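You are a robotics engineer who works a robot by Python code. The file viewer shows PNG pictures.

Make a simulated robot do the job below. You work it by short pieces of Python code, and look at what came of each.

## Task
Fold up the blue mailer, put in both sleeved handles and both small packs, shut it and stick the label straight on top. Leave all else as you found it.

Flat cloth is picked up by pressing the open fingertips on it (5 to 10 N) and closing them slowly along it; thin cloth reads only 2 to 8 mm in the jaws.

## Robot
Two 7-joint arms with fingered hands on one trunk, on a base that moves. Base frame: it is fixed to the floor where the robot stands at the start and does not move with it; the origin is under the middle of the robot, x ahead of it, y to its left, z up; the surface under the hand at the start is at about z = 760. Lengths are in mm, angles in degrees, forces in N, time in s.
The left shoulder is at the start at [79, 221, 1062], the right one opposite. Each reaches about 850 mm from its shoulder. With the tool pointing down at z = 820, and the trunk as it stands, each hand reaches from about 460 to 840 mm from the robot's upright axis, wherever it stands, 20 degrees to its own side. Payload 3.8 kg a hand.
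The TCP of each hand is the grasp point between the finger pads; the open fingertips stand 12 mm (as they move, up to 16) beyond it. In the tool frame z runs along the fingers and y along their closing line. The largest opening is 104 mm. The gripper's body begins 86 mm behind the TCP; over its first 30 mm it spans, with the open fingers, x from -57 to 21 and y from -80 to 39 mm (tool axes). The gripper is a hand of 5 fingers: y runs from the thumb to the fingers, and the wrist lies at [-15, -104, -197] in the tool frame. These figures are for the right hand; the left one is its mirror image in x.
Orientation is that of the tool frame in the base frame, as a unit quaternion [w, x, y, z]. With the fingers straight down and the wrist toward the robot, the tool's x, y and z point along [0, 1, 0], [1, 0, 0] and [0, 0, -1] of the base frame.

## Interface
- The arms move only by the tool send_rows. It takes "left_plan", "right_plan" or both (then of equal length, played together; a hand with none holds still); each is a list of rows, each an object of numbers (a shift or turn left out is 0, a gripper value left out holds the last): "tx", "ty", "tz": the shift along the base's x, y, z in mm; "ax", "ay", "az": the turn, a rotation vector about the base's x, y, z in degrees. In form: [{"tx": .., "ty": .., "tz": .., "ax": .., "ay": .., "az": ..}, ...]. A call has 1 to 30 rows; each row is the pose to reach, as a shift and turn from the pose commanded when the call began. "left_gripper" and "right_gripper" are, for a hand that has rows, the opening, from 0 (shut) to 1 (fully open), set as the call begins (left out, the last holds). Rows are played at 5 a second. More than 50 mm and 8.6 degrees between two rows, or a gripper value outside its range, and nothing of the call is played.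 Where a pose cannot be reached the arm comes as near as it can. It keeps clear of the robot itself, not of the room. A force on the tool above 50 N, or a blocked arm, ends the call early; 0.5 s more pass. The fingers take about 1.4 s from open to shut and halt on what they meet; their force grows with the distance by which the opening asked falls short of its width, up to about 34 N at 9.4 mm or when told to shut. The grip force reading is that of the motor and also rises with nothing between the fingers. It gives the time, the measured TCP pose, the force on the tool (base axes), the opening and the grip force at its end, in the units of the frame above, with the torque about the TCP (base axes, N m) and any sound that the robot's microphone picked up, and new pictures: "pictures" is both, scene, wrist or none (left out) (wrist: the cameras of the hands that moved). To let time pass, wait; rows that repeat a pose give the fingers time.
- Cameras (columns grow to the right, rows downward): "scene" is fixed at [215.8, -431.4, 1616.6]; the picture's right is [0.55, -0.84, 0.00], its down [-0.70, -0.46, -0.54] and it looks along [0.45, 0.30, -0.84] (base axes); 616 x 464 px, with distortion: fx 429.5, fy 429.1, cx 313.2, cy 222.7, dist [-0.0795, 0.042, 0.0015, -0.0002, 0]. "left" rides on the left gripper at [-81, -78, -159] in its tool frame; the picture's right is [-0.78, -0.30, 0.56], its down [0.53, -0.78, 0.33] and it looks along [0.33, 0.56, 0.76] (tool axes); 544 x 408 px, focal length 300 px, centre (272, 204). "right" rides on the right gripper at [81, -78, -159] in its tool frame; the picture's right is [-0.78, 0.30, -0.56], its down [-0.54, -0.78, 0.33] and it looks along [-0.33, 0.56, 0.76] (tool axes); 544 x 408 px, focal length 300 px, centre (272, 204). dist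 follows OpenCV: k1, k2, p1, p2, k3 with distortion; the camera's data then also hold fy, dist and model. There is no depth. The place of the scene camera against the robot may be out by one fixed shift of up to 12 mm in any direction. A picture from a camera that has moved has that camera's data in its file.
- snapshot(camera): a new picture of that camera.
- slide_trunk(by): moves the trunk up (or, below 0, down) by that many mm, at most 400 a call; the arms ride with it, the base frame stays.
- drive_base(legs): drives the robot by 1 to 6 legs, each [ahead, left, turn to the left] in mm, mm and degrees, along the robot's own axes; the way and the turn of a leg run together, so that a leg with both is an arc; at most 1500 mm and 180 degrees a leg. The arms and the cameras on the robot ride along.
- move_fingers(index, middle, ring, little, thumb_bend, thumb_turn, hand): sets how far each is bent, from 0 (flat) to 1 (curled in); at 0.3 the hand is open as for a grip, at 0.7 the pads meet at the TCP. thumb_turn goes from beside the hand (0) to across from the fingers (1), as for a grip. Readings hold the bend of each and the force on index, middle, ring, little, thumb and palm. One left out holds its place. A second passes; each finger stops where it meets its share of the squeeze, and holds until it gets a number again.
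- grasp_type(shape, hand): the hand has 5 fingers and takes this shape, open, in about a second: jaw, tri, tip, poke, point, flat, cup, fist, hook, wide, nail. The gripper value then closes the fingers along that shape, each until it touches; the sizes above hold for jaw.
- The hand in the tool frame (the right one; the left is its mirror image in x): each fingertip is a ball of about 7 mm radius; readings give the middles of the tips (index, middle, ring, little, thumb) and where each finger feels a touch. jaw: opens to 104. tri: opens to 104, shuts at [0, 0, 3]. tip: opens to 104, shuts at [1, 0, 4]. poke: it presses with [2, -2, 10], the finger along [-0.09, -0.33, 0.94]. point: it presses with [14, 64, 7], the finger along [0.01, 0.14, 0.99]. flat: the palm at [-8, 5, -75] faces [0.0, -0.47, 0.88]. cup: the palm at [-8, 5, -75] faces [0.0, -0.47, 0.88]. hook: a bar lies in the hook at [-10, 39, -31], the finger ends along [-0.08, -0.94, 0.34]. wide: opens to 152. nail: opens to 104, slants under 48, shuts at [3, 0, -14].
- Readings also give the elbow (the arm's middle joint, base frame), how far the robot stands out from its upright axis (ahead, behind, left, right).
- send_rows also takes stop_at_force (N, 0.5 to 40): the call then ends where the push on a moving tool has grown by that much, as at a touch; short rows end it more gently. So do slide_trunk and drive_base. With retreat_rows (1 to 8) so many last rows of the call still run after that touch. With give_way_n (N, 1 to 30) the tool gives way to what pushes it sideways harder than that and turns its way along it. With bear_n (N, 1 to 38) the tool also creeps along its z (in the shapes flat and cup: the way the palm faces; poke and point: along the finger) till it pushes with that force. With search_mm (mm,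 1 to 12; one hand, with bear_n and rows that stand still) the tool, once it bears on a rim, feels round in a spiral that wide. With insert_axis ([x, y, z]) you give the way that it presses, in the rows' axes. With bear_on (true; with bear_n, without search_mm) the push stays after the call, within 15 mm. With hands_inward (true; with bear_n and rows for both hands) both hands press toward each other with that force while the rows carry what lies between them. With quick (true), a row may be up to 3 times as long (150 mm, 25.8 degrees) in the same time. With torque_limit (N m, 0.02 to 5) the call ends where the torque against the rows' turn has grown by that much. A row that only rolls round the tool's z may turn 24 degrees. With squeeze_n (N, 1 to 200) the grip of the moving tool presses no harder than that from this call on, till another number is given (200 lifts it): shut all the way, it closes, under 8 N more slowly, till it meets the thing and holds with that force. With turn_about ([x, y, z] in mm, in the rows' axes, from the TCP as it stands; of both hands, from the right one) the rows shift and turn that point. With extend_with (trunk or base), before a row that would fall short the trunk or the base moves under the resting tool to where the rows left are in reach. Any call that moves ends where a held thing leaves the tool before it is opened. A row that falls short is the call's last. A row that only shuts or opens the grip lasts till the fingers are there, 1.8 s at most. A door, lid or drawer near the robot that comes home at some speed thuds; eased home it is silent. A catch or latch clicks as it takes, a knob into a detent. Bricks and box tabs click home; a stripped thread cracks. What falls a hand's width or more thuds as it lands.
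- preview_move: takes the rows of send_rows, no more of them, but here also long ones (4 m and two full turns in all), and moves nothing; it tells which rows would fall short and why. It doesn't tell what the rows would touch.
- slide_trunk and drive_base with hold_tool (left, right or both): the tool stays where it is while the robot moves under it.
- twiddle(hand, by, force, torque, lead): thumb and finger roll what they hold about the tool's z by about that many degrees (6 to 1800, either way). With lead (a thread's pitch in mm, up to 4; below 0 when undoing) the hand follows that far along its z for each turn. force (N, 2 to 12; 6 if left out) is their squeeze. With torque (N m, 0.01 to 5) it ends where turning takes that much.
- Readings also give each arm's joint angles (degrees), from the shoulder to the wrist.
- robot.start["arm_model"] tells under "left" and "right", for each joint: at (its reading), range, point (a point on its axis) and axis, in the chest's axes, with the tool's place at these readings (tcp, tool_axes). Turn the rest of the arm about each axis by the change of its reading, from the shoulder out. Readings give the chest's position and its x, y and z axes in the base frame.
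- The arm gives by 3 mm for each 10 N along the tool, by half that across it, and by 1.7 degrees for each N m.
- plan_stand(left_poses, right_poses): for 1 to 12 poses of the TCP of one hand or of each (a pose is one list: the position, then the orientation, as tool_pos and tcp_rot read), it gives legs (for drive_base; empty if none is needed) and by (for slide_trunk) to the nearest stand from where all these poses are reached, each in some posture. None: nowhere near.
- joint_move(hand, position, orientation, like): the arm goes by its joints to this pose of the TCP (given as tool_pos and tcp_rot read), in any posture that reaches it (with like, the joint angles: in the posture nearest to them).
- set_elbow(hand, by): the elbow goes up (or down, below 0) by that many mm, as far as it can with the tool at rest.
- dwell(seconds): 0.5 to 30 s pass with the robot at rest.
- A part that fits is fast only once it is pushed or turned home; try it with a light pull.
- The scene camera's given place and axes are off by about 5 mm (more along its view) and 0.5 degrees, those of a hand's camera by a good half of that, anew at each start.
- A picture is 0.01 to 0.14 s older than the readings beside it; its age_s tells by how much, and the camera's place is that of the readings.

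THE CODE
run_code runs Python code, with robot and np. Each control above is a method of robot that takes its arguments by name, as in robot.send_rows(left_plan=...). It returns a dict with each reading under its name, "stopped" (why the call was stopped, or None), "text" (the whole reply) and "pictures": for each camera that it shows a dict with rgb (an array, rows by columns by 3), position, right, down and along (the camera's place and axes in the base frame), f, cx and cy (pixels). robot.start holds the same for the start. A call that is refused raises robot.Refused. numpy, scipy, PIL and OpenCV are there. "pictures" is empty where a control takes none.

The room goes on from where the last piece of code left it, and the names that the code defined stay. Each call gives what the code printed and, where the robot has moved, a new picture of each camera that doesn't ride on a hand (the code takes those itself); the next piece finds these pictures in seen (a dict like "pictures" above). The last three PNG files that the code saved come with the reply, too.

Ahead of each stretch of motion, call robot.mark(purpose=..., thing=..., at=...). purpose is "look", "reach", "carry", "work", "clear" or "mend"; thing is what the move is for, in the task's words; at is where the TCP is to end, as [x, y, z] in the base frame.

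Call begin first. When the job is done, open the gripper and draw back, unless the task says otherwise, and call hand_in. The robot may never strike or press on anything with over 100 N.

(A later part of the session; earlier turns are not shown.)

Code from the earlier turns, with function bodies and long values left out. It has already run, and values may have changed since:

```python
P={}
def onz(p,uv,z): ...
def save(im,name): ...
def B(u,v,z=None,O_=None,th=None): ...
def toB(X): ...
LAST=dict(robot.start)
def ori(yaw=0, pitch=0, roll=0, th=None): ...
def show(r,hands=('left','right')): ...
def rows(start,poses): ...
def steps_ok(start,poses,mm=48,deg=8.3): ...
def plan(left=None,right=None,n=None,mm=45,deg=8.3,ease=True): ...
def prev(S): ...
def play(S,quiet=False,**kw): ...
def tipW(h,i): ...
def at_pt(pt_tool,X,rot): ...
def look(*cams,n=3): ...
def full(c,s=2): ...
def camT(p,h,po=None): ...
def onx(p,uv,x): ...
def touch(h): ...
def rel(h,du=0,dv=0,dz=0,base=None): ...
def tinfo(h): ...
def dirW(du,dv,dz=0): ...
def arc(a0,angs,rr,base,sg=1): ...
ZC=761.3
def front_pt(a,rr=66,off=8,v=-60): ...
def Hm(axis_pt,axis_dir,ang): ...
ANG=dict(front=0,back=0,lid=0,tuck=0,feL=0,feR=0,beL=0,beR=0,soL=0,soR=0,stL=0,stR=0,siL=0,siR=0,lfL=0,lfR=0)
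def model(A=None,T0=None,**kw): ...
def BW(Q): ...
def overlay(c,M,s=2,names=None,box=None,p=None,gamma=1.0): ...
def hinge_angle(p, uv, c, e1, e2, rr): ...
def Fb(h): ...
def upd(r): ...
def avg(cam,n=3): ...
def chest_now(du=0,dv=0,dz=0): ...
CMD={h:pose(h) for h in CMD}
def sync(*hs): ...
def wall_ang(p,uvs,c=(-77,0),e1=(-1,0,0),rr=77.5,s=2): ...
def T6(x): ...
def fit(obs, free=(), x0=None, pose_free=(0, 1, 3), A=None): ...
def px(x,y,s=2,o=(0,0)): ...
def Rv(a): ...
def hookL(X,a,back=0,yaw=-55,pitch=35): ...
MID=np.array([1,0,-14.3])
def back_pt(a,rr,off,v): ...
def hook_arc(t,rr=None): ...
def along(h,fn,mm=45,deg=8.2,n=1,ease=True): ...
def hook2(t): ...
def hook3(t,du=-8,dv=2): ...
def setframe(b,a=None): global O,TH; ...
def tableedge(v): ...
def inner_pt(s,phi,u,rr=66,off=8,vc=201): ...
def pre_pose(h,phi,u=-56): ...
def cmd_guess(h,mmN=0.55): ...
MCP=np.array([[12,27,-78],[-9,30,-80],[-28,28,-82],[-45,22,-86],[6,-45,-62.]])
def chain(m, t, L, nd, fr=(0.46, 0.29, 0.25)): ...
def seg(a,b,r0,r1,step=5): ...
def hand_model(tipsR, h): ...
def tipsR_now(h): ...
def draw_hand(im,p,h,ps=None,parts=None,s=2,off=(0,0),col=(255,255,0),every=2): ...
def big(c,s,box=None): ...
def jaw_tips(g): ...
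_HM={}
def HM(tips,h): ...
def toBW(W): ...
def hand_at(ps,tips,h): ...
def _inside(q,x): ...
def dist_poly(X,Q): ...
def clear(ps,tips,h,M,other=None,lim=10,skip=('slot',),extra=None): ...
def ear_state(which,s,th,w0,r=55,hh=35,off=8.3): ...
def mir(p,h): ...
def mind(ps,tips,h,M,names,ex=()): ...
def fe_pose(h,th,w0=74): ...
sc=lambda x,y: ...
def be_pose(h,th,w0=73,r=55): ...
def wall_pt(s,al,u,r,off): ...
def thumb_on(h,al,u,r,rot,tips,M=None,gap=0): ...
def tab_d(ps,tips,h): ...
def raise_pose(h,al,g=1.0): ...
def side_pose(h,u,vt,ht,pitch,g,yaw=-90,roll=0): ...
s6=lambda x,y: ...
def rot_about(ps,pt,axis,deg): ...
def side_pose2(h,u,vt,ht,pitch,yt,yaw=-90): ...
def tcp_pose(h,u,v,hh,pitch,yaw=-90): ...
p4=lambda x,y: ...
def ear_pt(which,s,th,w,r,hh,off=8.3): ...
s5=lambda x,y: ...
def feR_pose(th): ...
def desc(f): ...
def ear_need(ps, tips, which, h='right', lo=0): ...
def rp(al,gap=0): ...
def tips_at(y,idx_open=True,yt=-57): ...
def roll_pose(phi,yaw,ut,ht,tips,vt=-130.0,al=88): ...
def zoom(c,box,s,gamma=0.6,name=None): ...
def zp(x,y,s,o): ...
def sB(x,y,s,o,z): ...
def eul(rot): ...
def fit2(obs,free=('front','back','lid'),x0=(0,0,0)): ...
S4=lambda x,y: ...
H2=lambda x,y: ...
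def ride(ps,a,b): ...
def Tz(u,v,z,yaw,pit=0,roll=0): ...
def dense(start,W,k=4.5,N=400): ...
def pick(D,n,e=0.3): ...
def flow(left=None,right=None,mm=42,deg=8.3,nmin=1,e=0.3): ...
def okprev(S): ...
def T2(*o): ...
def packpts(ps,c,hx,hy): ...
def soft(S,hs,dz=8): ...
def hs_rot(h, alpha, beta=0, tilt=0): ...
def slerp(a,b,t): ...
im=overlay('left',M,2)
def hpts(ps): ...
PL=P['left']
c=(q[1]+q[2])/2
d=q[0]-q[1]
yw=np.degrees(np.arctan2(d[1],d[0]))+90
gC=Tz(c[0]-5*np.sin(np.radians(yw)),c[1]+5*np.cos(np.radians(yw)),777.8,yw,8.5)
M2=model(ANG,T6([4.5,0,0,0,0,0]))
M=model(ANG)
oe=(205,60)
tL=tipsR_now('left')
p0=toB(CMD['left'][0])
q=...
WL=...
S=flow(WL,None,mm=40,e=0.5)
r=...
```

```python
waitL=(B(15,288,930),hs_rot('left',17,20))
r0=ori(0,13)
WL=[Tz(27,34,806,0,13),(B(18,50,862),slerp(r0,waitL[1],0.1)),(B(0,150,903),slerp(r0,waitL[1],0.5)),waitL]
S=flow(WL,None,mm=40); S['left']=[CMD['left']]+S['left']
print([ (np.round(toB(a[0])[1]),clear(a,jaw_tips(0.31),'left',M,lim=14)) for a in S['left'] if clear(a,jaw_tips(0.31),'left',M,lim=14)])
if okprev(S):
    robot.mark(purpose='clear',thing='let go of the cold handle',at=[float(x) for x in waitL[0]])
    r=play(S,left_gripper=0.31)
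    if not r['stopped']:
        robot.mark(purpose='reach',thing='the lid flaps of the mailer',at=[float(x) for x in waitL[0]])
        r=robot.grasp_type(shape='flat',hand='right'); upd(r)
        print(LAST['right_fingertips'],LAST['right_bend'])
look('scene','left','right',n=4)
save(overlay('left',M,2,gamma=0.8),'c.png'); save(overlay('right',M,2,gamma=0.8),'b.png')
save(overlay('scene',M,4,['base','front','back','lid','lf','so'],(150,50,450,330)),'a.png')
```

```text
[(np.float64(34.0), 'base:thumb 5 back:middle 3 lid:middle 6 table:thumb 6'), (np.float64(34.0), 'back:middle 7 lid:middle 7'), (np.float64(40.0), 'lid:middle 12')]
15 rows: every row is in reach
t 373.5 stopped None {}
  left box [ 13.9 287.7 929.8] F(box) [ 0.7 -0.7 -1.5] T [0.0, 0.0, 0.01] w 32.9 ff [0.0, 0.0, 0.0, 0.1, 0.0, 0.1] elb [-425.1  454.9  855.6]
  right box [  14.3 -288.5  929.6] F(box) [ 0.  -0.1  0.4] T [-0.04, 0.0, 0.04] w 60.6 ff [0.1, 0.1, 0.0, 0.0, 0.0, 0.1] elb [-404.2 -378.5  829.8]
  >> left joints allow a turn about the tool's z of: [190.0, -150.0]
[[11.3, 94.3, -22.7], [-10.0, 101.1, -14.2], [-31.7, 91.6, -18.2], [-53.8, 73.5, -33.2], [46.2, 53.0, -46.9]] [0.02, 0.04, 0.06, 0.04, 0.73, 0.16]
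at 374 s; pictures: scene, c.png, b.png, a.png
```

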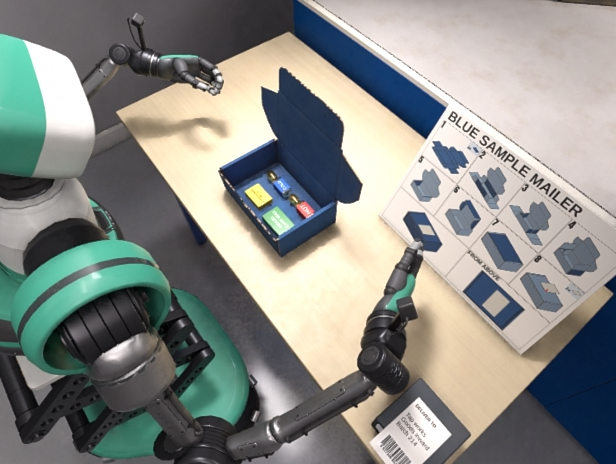

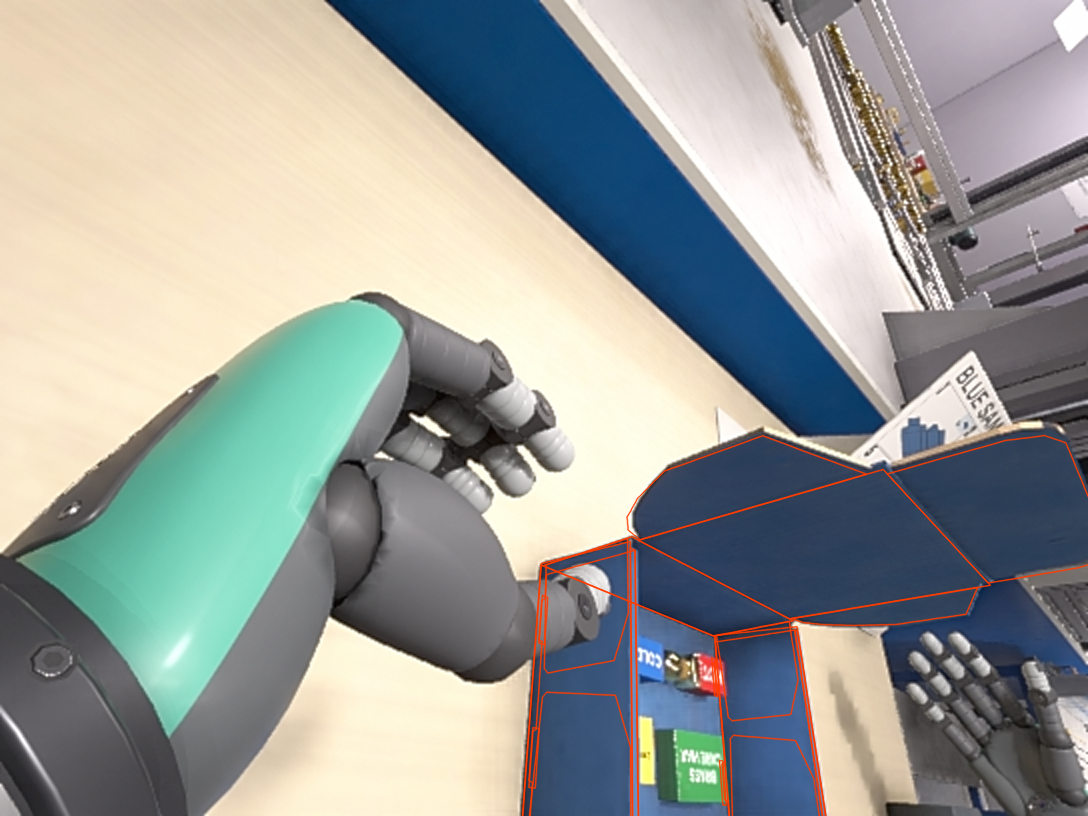

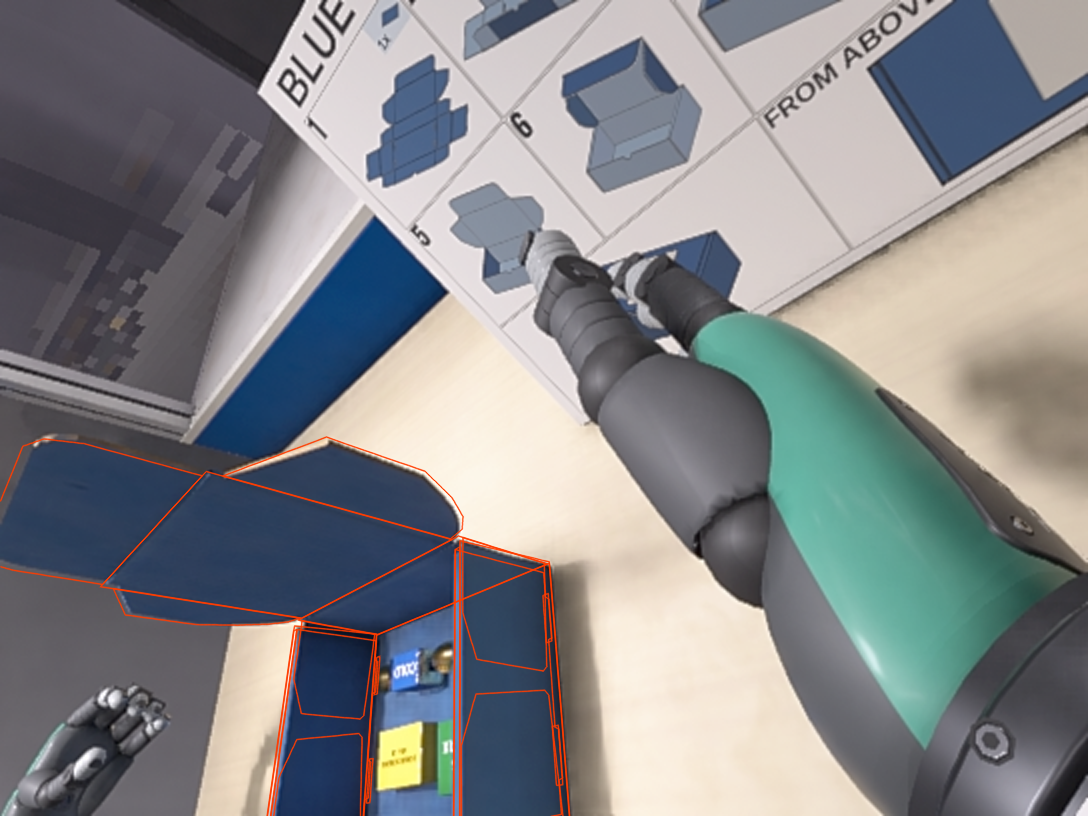

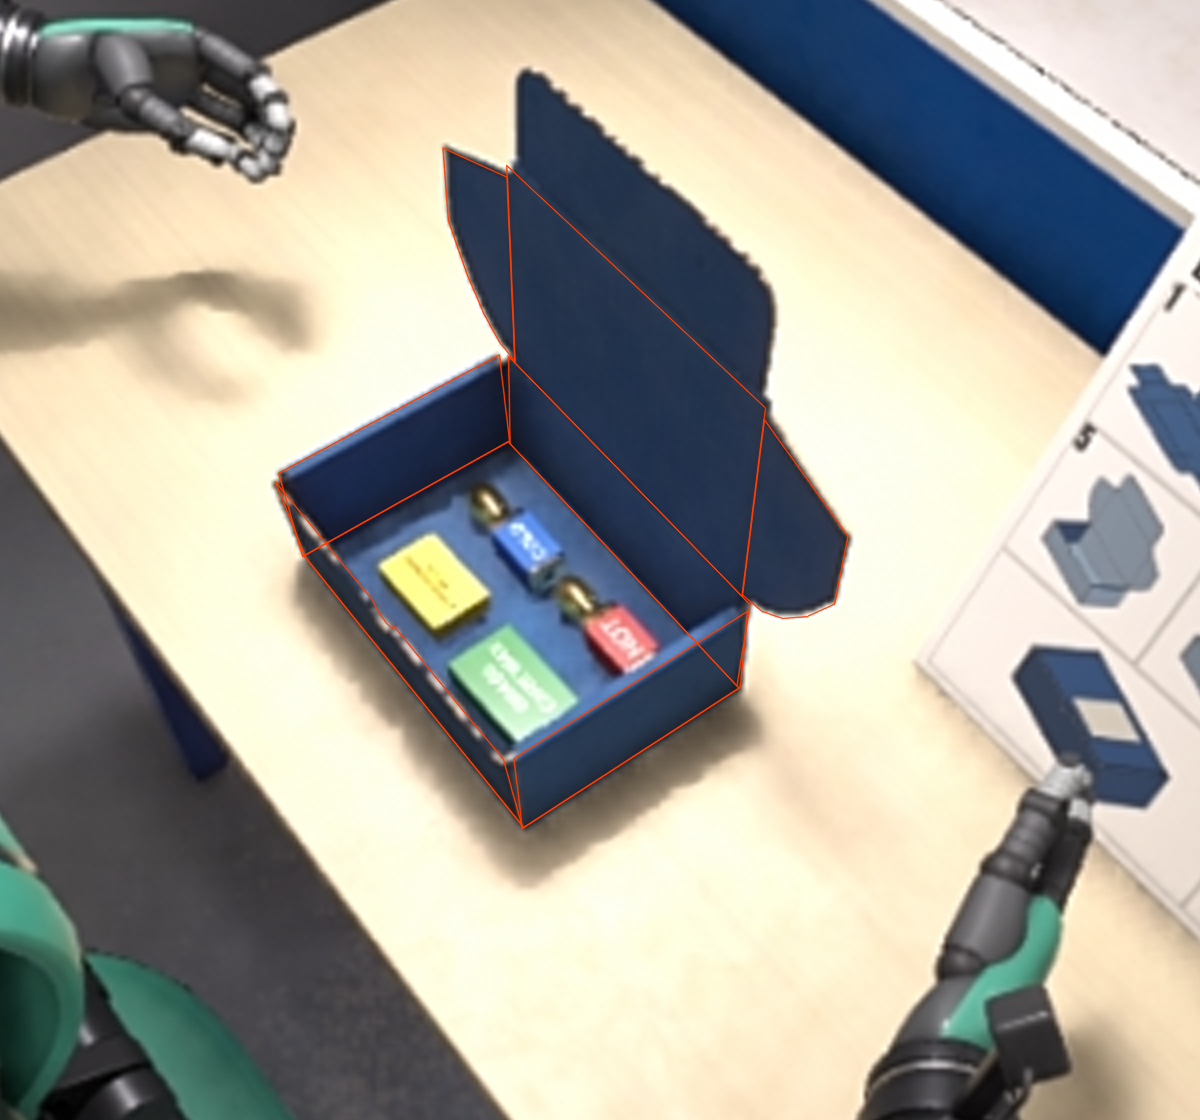

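```python
FL=np.array(LAST['right_fingertips'])
print({k:np.round(v[::3],1).tolist() for k,v in HM(FL,'right').items() if k in('middle','thumb','thenar')})
im=overlay('right',M,2,['lid']); draw_hand(im,P['right'],'right'); save(im,'b.png')
HU,HH=82.4,77.3; DF=65.0
def flap_pt(h,x,d,th,ga,off=0):
    s=-1 if h=='right' else 1; t,g=np.radians(th),np.radians(ga)
    f=d*np.sin(t)-off*np.cos(t); lat=111+d*np.cos(t)+off*np.sin(t)
    return np.array([HU-x*np.sin(g)-f*np.cos(g),s*lat,ZC+HH+x*np.cos(g)-f*np.sin(g)])
MID=HM(FL,'right')['middle']
print(MID)
```

```text
Traceback (most recent call last):
  File "code180", line 3, in <module>
    print({k:np.round(v[::3],1).tolist() for k,v in HM(FL,'right').items() if k in('middle','thumb','thenar')})
                                                    ~~^^^^^^^^^^^^
  File "code75", line 8, in HM
    if k not in _HM: _HM[k]=hand_model(tips,h)
                            ~~~~~~~~~~^^^^^^^^
  File "code74", line 23, in hand_model
    c=chain(MCP[i],t,FL[i],nd)
  File "code74", line 5, in chain
    d=t-m; D=np.linalg.norm(d); e=d/D; n=nd-e*(nd@e); n/=np.linalg.norm(n); l=np.array(fr)*max(L,D)
                                                                                           ~~~^^^^^
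ValueError: The truth value of an array with more than one element is ambiguous. Use a.any() or a.all()
at 374 s; pictures: none, as the robot has not moved
```

```python
FLAT=np.array(LAST['right_fingertips'])
key=[k for k in _HM][-1]; Hm_=_HM[key]
Ls=[]
for n in ('index','middle','ring','little'):
    Q=Hm_[n][:,:3]; Ls.append(round(float(np.linalg.norm(np.diff(Q,axis=0),axis=1).sum()),1))
print(Ls); FL=Ls
HF=HM(FLAT,'right')
fn=lambda Q: np.c_[Q[:,0],Q[:,1]*0.882+Q[:,2]*0.471,-Q[:,1]*0.471+Q[:,2]*0.882,Q[:,3]]
for k in ('index','middle','ring','thumb','thenar'): print(k,np.round(fn(HF[k])[::3],0).tolist())
im=overlay('right',M,2,['lid']); draw_hand(im,P['right'],'right'); save(im,'b.png')
im=overlay('left',M,2,['lid']); draw_hand(im,P['left'],'right'); save(im,'c.png')
im=overlay('scene',M,6,['lid'],(370,230,460,370)); save(im,'a.png')
```

```text
[88.0, 99.0, 96.0, 82.0]
Traceback (most recent call last):
  File "code181", line 8, in <module>
    HF=HM(FLAT,'right')
  File "code75", line 8, in HM
    if k not in _HM: _HM[k]=hand_model(tips,h)
                            ~~~~~~~~~~^^^^^^^^
  File "code74", line 27, in hand_model
    c=chain(MCP[4],t,FL[4],nd,fr=(0.58,0.41,0.01))
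                     ~~^^^
IndexError: list index out of range
at 374 s; pictures: none, as the robot has not moved
```

```python
for k in list(_HM)[-40::13]:
    Q=_HM[k]['thumb'][:,:3]; print(round(float(np.linalg.norm(np.diff(Q,axis=0),axis=1).sum()),1),Q[0],Q[-1])
Lt=min(float(np.linalg.norm(np.diff(_HM[k]['thumb'][:,:3],axis=0),axis=1).sum()) for k in _HM); print(Lt, MCP)
FL=Ls+[Lt]
HF=HM(FLAT,'right')
fn=lambda Q: np.c_[Q[:,0],Q[:,1]*0.882+Q[:,2]*0.471,-Q[:,1]*0.471+Q[:,2]*0.882,Q[:,3]]
for k in ('index','middle','ring','thumb','thenar'): print(k,np.round(fn(HF[k])[::3],0).tolist())
im=overlay('right',M,2,['lid']); draw_hand(im,P['right'],'right'); save(im,'b.png')
im=overlay('left',M,6,['lid'],(430,290,544,408)); save(im,'c.png')
im=overlay('scene',M,7,['lid'],(350,230,460,370)); draw_hand(im,P['scene'],'right',s=7,off=(350,230)); save(im,'a.png')
```

```text
66.4 [  6. -45. -62.] [  0.  -59.8   2.5]
66.0 [  6. -45. -62.] [  0.  -51.5   2.2]
66.0 [  6. -45. -62.] [ -0.  -59.2   2. ]
65.45113635356441 [[ 12.  27. -78.]
 [ -9.  30. -80.]
 [-28.  28. -82.]
 [-45.  22. -86.]
 [  6. -45. -62.]]
index [[12.0, -13.0, -82.0, 10.0], [12.0, 2.0, -81.0, 10.0], [12.0, 17.0, -80.0, 9.0], [12.0, 27.0, -79.0, 9.0], [12.0, 42.0, -76.0, 8.0], [11.0, 52.0, -73.0, 8.0], [11.0, 67.0, -67.0, 7.0]]
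middle [[-9.0, -11.0, -85.0, 10.0], [-9.0, 4.0, -84.0, 10.0], [-9.0, 19.0, -83.0, 9.0], [-9.0, 34.0, -82.0, 9.0], [-10.0, 45.0, -79.0, 9.0], [-10.0, 62.0, -73.0, 8.0], [-10.0, 72.0, -67.0, 8.0]]
ring [[-28.0, -14.0, -86.0, 10.0], [-29.0, 3.0, -86.0, 10.0], [-29.0, 19.0, -87.0, 9.0], [-30.0, 30.0, -87.0, 9.0], [-30.0, 46.0, -81.0, 8.0], [-31.0, 56.0, -77.0, 8.0], [-31.0, 68.0, -64.0, 7.0]]
thumb [[6.0, -69.0, -33.0, 11.0], [12.0, -55.0, -38.0, 11.0], [18.0, -42.0, -43.0, 10.0], [23.0, -28.0, -48.0, 10.0], [29.0, -15.0, -53.0, 10.0], [34.0, -5.0, -56.0, 9.0], [40.0, 10.0, -61.0, 8.0], [46.0, 25.0, -66.0, 8.0]]
thenar [[4.0, -70.0, -44.0, 15.0], [2.0, -75.0, -61.0, 19.0]]
at 374 s; pictures: b.png, c.png, a.png
```

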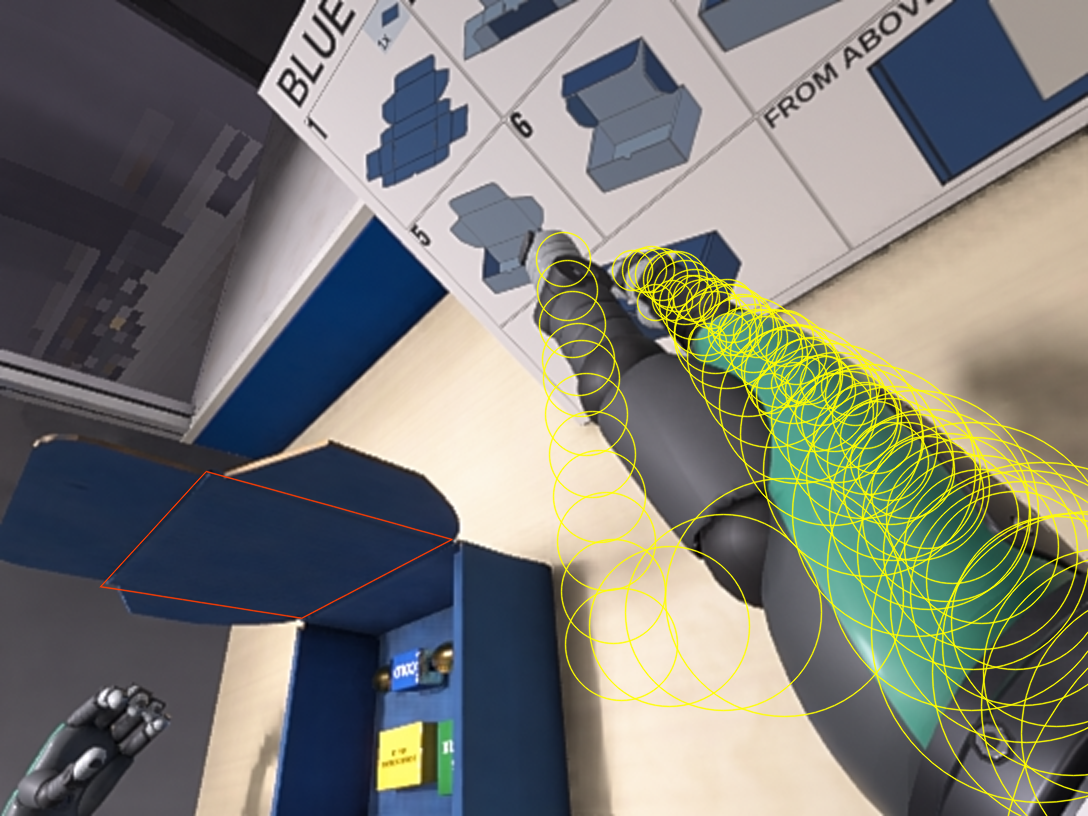

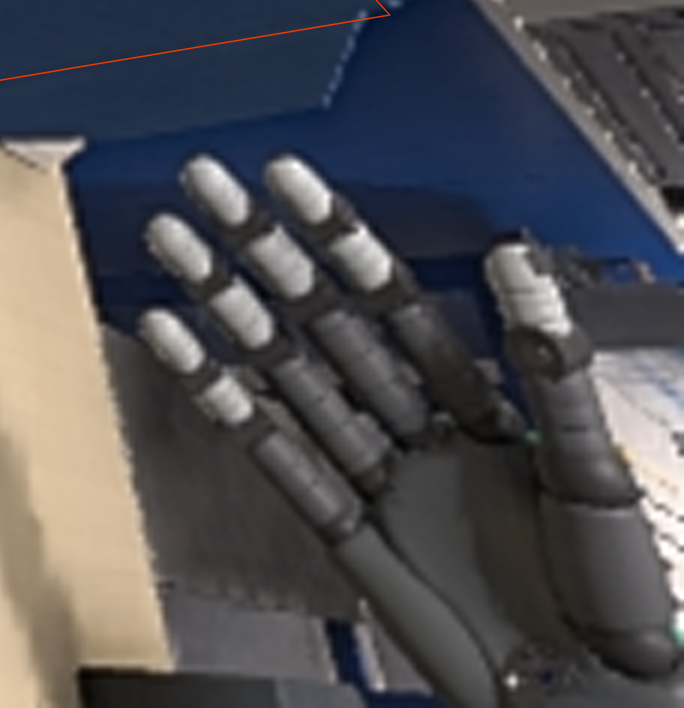

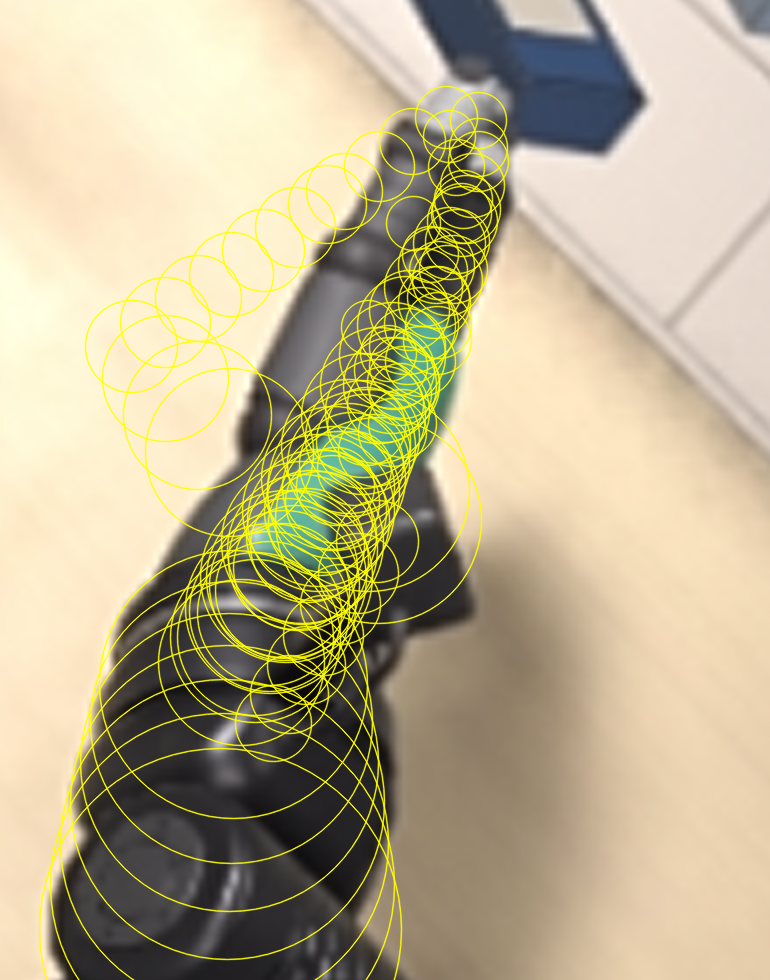

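```python
_HM_jaw=HM
def tl(x,f,n): return np.array([x,0.882*f-0.471*n,0.471*f+0.882*n])
_FM={}
def flat_model(tips,h):
    base=_HM_jaw(jaw_tips(1.0),'right'); out={k:v.copy() for k,v in base.items()}
    for i,n in enumerate(('index','middle','ring','little')):
        a=np.array(MCP[i],float); b=np.array(tips[i],float); t=np.linspace(0,1,24)[:,None]
        out[n]=np.c_[a+(b-a)*t+tl(0,0,-1)*2.0*4*t*(1-t),10-2.7*t]
    a,m,b=tl(12,-72,-68),tl(36,-28,-67),np.array(tips[4],float); t=np.linspace(0,1,10)[:,None]
    out['thenar']=np.c_[a+(m-a)*t,16-3*t]; out['thumb']=np.c_[m+(b-m)*t,11-3*t]
    if h=='left':
        for k in out: out[k]=out[k]*np.array([-1,1,1,1])
    return out
def HM(tips,h):
    tips=np.asarray(tips)
    if tips[1][1]>80:
        k=(h,np.round(tips,1).tobytes())
        if k not in _FM: _FM[k]=flat_model(tips,h)
        return _FM[k]
    return _HM_jaw(tips,h)
HU,HH=82.4,77.3; DF=65.0
def flap_pt(h,x,d,th,ga,off=0):
    s=-1 if h=='right' else 1; t,g=np.radians(th),np.radians(ga)
    f=d*np.sin(t)-off*np.cos(t); lat=111+d*np.cos(t)+off*np.sin(t)
    return np.array([HU-x*np.sin(g)-f*np.cos(g),s*lat,ZC+HH+x*np.cos(g)-f*np.sin(g)])
def lidM(th,ga,tk=0): return model(ANG,lfL=th,lfR=th,lid=ga+90-ANG['back'],tuck=tk)
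print(lidM(60,20)['lfR'][4],flap_pt('right',64.5,67,60,20))
def edge_pose(h,th,ga,al,be,de,xc=100):
    s=-1 if h=='right' else 1
    X=flap_pt(h,xc,DF,th,ga)+np.array([0,-s*de,0])
    return at_pt(mir(tl(-10,57,-59.5),h),X,hs_rot(h,al,be))
def tip_pose(h,th,ga,al,be,de,x=91,r=40):
    return at_pt(mir(FLAT[1],h),flap_pt(h,x,r,th,ga,8.7-de),hs_rot(h,al,be))
seq=[('e',0,-2.5,10,20,-12),('e',0,-2.5,10,20,1),('e',12,-1.5,10,20,0),('e',28,-2.5,11,20,0),('e',45,-3,12,20,0),('e',58,-3,14,20,0),('t',62,-3,15,20,0),('t',80,-3,19,20,0),('t',97,-3,24,20,0),('t',97,15,25,25,0),('t',97,35,26,32,0),('t',96,52,27,38,0)]
sh=dirW(-180,-60)
for k,th,ga,al,be,de in seq:
    Mx=lidM(th,ga); out=[]
    for h in ('right','left'):
        ps=(edge_pose if k=='e' else tip_pose)(h,th,ga,al,be,de)
        pv=robot.preview_move(**{h+'_plan':rows(CMD[h],[(ps[0]-sh,ps[1])])}); out.append(pv['text'].split('\n')[0][:60])
    ps=(edge_pose if k=='e' else tip_pose)('right',th,ga,al,be,de)
    print(k,th,ga,'tip',toB(ps[0]+ps[1].apply(FLAT[1])),clear(ps,FLAT,'right',Mx,lim=14),out)
```

```text
[   5.8 -144.5  879.4] [   5.8 -144.5  879.4]
e 0 -2.5 tip [ 110.5 -184.5  929.8] lfR:ring 3 ['every row is in reach', 'every row is in reach']
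e 0 -2.5 tip [ 110.5 -171.5  929.8] lfR:ring -7 ['every row is in reach', 'every row is in reach']
e 12 -1.5 tip [  95.2 -171.1  930.2] lfR:ring -7 ['every row is in reach', 'every row is in reach']
e 28 -2.5 tip [  79.9 -164.5  931.1] lfR:ring -6 ['every row is in reach', 'every row is in reach']
e 45 -3 tip [  65.3 -152.6  932.1] lfR:ring -5 ['every row is in reach', 'every row is in reach']
e 58 -3 tip [  56.  -140.3  932.6] lfR:ring -6 ['every row is in reach', 'every row is in reach']
t 62 -3 tip [  56.  -137.5  931.1] lfR:ring -4 ['every row is in reach', 'every row is in reach']
t 80 -3 tip [  49.3 -126.5  931.5] lfR:middle 1 ['every row is in reach', 'every row is in reach']
t 97 -3 tip [  46.5 -114.8  931.6] lfR:middle 1 ['every row is in reach', 'every row is in reach']
t 97 15 tip [  19.5 -114.8  915.9] lfR:middle 1 ['every row is in reach', 'every row is in reach']
t 97 35 tip [  -3.2 -114.8  889.8] lfR:middle 1 ['every row is in reach', 'every row is in reach']
t 96 52 tip [ -14.4 -115.5  862.6] lid:index 11 feR:ring 9 soR:ring 4 stR:ring 4 siR:ring 7 lfR:index -0 ['every row is in reach', 'every row is in reach']
at 374 s; pictures: scene
```

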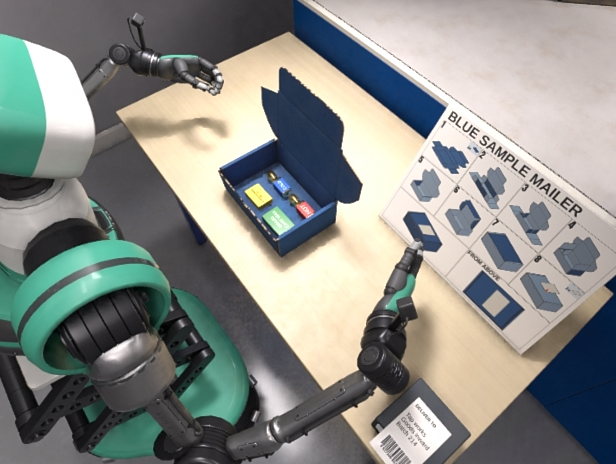

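```python
def fit_lat(h,ps,Mx,de,nm=None):
    s=-1 if h=='right' else 1; nm=nm or ('lfR' if h=='right' else 'lfL')
    lo,hi=-20,40
    for _ in range(14):
        m=(lo+hi)/2
        if mind((ps[0]+dirW(0,s*m),ps[1]),FLAT,h,Mx,[nm])>0.0: hi=m
        else: lo=m
    return (ps[0]+dirW(0,s*(hi-de)),ps[1])
def edge_pose(h,th,ga,al,be,de,xc=100,tilt=5):
    ps=at_pt(mir(tl(-10,52,-61.5),h),flap_pt(h,xc,DF,th,ga),hs_rot(h,al,be,tilt))
    return fit_lat(h,ps,lidM(th,ga),de+2*np.cos(np.radians(th)))
for h in ('right','left'):
    ps=edge_pose(h,0,-2.5,10,12,0)
    print(h,[toB(ps[0]+ps[1].apply(mir(FLAT[i],h))) for i in range(5)], {n:round(mind(ps,FLAT,h,lidM(0,-2.5),['lfR' if h=='right' else 'lfL'],ex=tuple(k for k in HM(FLAT,h) if k!=n)),1) for n in ('index','middle','ring','little','thumb')})
```

```text
right [array([ 111.1, -175.7,  955.3]), array([ 115.9, -172.4,  932. ]), array([ 101.7, -175.8,  913. ]), array([  76.3, -187. ,  896.6]), array([  72. , -181.4,  999.4])] {'index': np.float64(0.5), 'middle': np.float64(-0.1), 'ring': np.float64(-1.3), 'little': np.float64(8.5), 'thumb': np.float64(37.8)}
left [array([111.1, 175.7, 955.3]), array([115.9, 172.4, 932. ]), array([101.7, 175.8, 913. ]), array([ 76.3, 187. , 896.6]), array([ 72. , 181.4, 999.4])] {'index': np.float64(0.5), 'middle': np.float64(-0.1), 'ring': np.float64(-1.3), 'little': np.float64(8.5), 'thumb': np.float64(37.8)}
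at 374 s; pictures: none, as the robot has not moved
```

```python
aL=edge_pose('left',0,-2.5,10,12,-12); aR=edge_pose('right',0,-2.5,10,12,-12)
robot.mark(purpose='reach',thing='the lid flaps of the mailer',at=[float(x) for x in aR[0]])
r=robot.grasp_type(shape='flat',hand='left'); upd(r); print(LAST['left_fingertips'])
r=robot.drive_base(legs=[[-180,-60,0]]); upd(r); show(r); sync('left','right'); print(LAST['robot x, y, heading'])
if not r['stopped']:
    mid=lambda h,a: (a[0]+dirW(-55,(-1 if h=='right' else 1)*22,0),a[1])
    S=flow([mid('left',aL),aL],[mid('right',aR),aR],mm=38,e=0.6)
    Mx=lidM(0,-2.5)
    print([clear(a,FLAT,'left',Mx,lim=14) for a in S['left']],[clear(a,FLAT,'right',Mx,lim=14) for a in S['right']])
    if okprev(S):
        r=play(S); tinfo('left'); tinfo('right')
look('scene','left','right',n=4)
N_=['base','front','back','lid','lf','so','tuck']
save(overlay('left',M,2,N_,gamma=0.8),'c.png'); save(overlay('right',M,2,N_,gamma=0.8),'b.png')
save(overlay('scene',M,4,N_,(150,50,450,330)),'a.png')
```

```text
[[-11.2, 93.9, -22.5], [10.8, 104.4, -17.6], [31.8, 94.1, -20.4], [53.8, 69.8, -29.5], [-45.1, 54.5, -45.5]]
t 377.5 stopped None {}
  left box [-163.3  223.8  930.1] F(box) [ 0.4 -0.9  0.1] T [0.01, -0.05, 0.0] w 0.1 ff [0.0, 0.0, 0.1, 0.0, 0.0, 0.0] elb [-604.2  393.   858.1]
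  right box [-163.6 -352.2  929.4] F(box) [-0.4  0.2  0. ] T [0.0, -0.02, 0.0] w 0.0 ff [0.1, 0.0, 0.1, 0.0, 0.0, 0.0] elb [-578.7 -440.8  832.3]
[27.2, 145.3, -18.0]
['', '', '', '', '', '', '', '', 'lfL:middle 9', 'lfL:ring 7', 'lfL:ring 8'] ['', '', '', '', '', '', '', '', 'lfR:middle 12', 'lfR:ring 7', 'lfR:ring 8']
11 rows: every row is in reach
t 380.4 stopped None {}
  left box [ 27.8 138.6 951.6] F(box) [-0.3 -0.   0.5] T [0.01, -0.01, 0.01] w 0.1 ff [0.0, 0.0, 0.0, 0.0, 0.1, 0.1] elb [-435.1  342.2  866.9]
  right box [  27.2 -138.8  953.9] F(box) [-0.3 -0.7  0.1] T [0.01, -0.02, -0.02] w 0.0 ff [0.0, 0.0, 0.1, 0.0, 0.0, 0.0] elb [-414.2 -358.5  836.6]
  >> left joints allow a turn about the tool's z of: [100.0, -110.0]
  >> right joints allow a turn about the tool's z of: [130.0, -30.0]
    left index tip [114.  189.4 954.1] tool [-12.1  96.4 -23.8] touch None
    left thumb tip [ 75.5 195.  991.8] tool [-41.   56.6 -46.7] touch None
    right index tip [ 112.4 -189.3  956.6] tool [ 12.5  95.4 -23.8] touch None
    right thumb tip [  74.2 -195.3  992.8] tool [ 39.9  56.2 -46.6] touch None
at 380 s; pictures: scene, c.png, b.png, a.png
```

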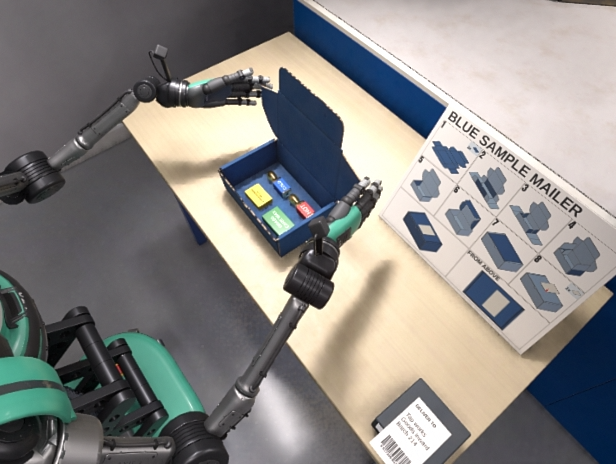

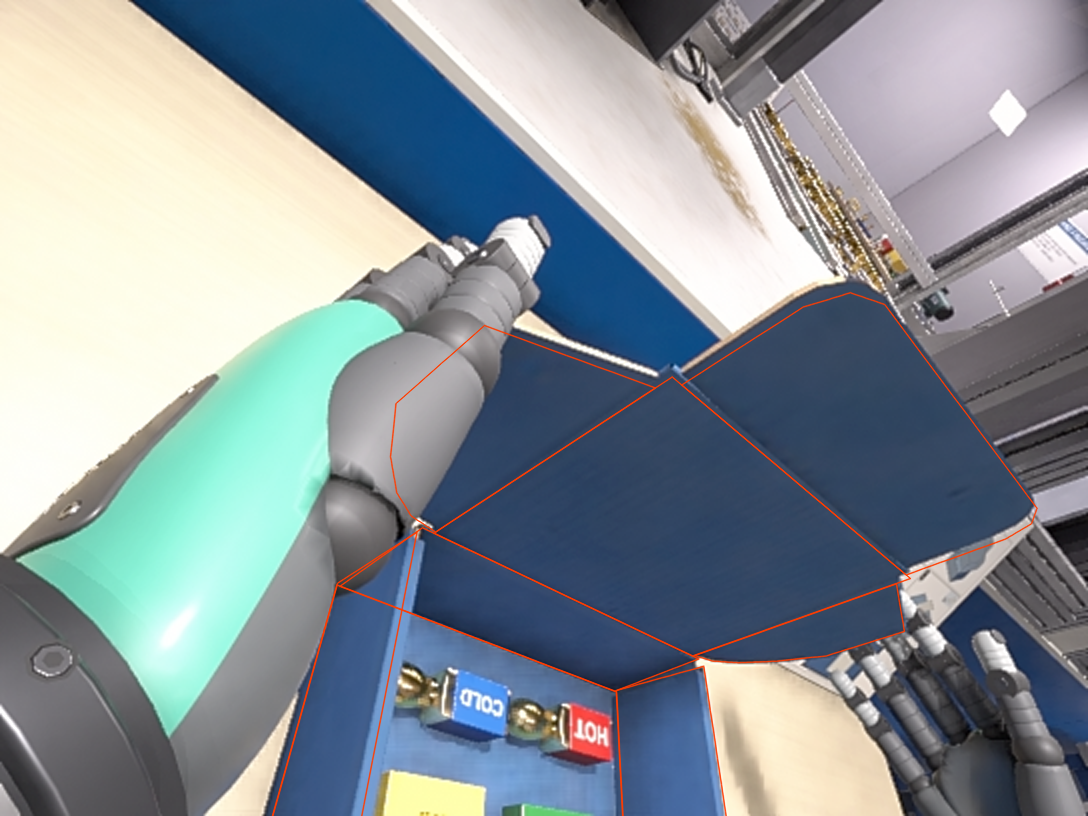

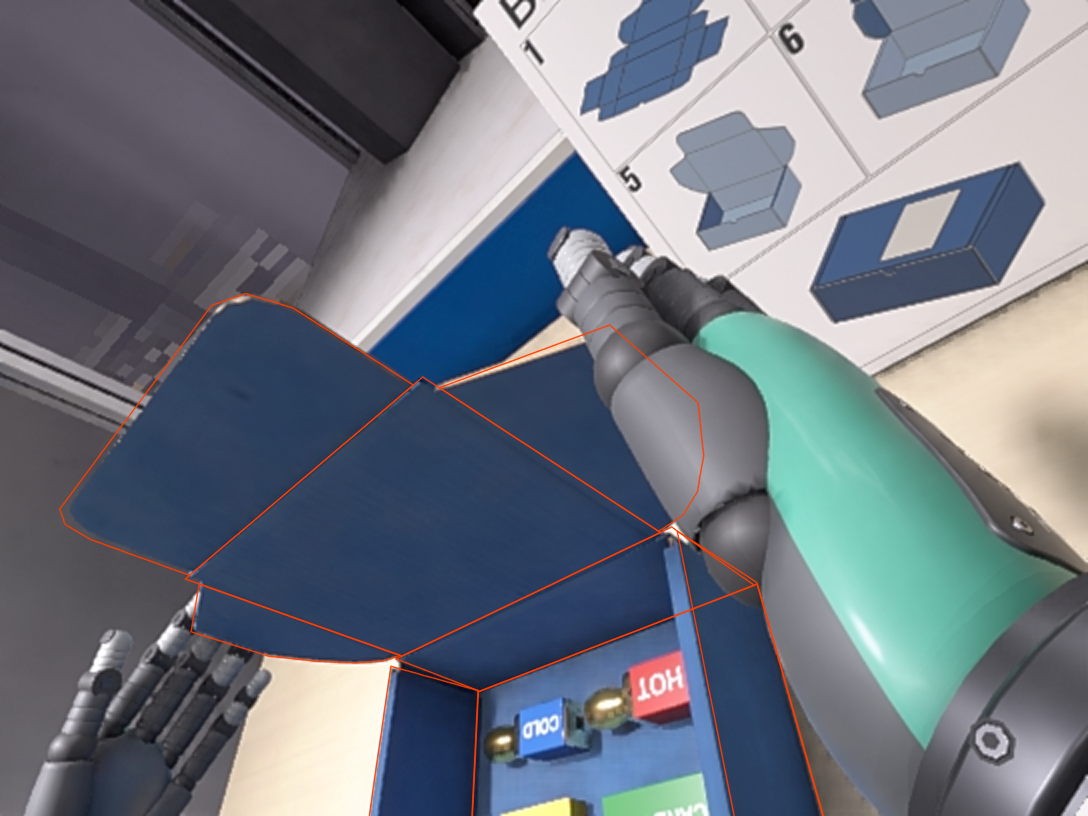

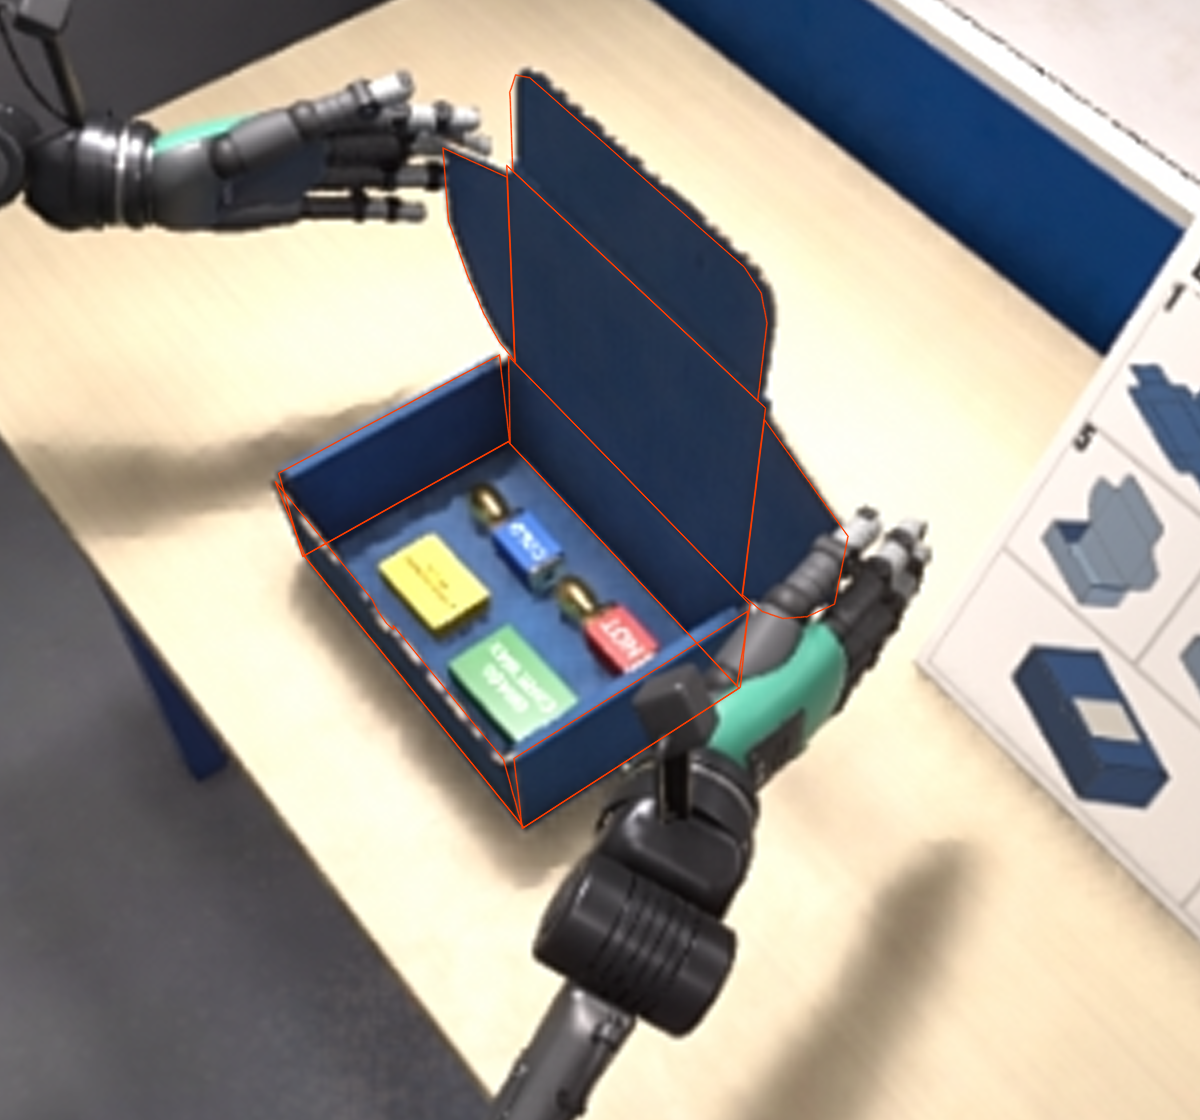

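```python
print(LAST['right_fingertips'],LAST['left_fingertips'],LAST['right_bend'],LAST['left_bend'])
FLAT=(tipsR_now('right')+tipsR_now('left'))/2
st=[(1,-2.5,10,-4),(4,-2.3,10,2),(11,-2,10,5),(20,-2.3,10.5,6),(29,-2.6,11,5),(38,-3,11.5,4.5),(45,-3,12,4)]
S={h:[edge_pose(h,th,ga,al,12,de) for th,ga,al,de in st] for h in ('left','right')}
print([toB(p[0]+p[1].apply(FLAT[1])) for p in [CMD['right']]+S['right']])
if okprev(S):
    robot.mark(purpose='work',thing='fold both lid flaps of the mailer in',at=[float(x) for x in S['right'][-1][0]])
    r=play(S); tinfo('left'); tinfo('right')
look('scene','left','right',n=4)
M=lidM(45,-3)
save(overlay('left',M,2,N_,gamma=0.8),'c.png'); save(overlay('right',M,2,N_,gamma=0.8),'b.png')
save(overlay('scene',M,4,N_,(150,50,450,330)),'a.png')
```

```text
[[12.5, 95.4, -23.8], [-11.0, 106.1, -20.5], [-32.9, 98.1, -23.8], [-55.1, 74.9, -36.1], [39.9, 56.2, -46.6]] [[-12.1, 96.4, -23.8], [10.5, 105.7, -20.5], [32.7, 98.1, -24.2], [54.4, 75.6, -36.1], [-41.0, 56.6, -46.7]] [0.0, 0.01, 0.0, 0.01, 0.7, 0.0] [0.0, 0.0, 0.0, 0.01, 0.7, 0.0]
[array([ 118.5, -191.9,  931.7]), array([ 117.3, -179.4,  931.8]), array([ 113.6, -173.2,  931.9]), array([ 105.2, -169.1,  932.2]), array([  95.9, -165.1,  932.6]), array([  87.2, -161.5,  933.1]), array([  79.4, -156.1,  933.8]), array([  73.4, -151. ,  934.1])]
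7 rows: every row is in reach
t 382.2 stopped None {}
  left box [-19.1 101.5 956.3] F(box) [0.3 3.  1.7] T [0.09, -0.09, 0.16] w 96.2 ff [1.6, 0.0, 1.2, 0.0, 0.0, 0.0] elb [-458.1  346.4  852.5]
  right box [ -19.7 -101.8  957.3] F(box) [ 0.1 -3.4 -0.2] T [-0.09, 0.02, -0.2] w 96.0 ff [0.2, 1.4, 1.4, 0.0, 0.1, 0.1] elb [-440.5 -351.9  820.7]
  >> left joints allow a turn about the tool's z of: [130.0, -140.0]
  >> right joints allow a turn about the tool's z of: [130.0, -30.0]
    left index tip [ 66.5 147.4 957.4] tool [-11.   94.1 -21.6] touch (array([ 42.4, 156. , 959.6]), 'rel', array([-24.1,   8.6,   2.2]))
    left ring tip [ 60.  154.7 915.3] tool [ 32.2  96.  -22.8] touch (array([ 39. , 159.4, 921.2]), 'rel', array([-21. ,   4.8,   6. ]))
    left thumb tip [ 30.  156.6 996.4] tool [-41.   56.6 -46.7] touch None
    right index tip [  65.9 -150.1  959.6] tool [ 11.6  94.7 -23.5] touch None
    right middle tip [  74.5 -152.8  936.4] tool [ -9.9 106.8 -19.9] touch (array([  40.2, -160.8,  943.2]), 'rel', array([-34.3,  -8. ,   6.8]))
    right ring tip [  59.6 -155.6  916.9] tool [-31.9  96.2 -23.2] touch (array([  39.9, -159.6,  922.5]), 'rel', array([-19.7,  -3.9,   5.6]))
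    right thumb tip [  28.4 -157.4  996.4] tool [ 39.9  56.2 -46.6] touch None
at 382 s; pictures: scene, c.png, b.png, a.png
```

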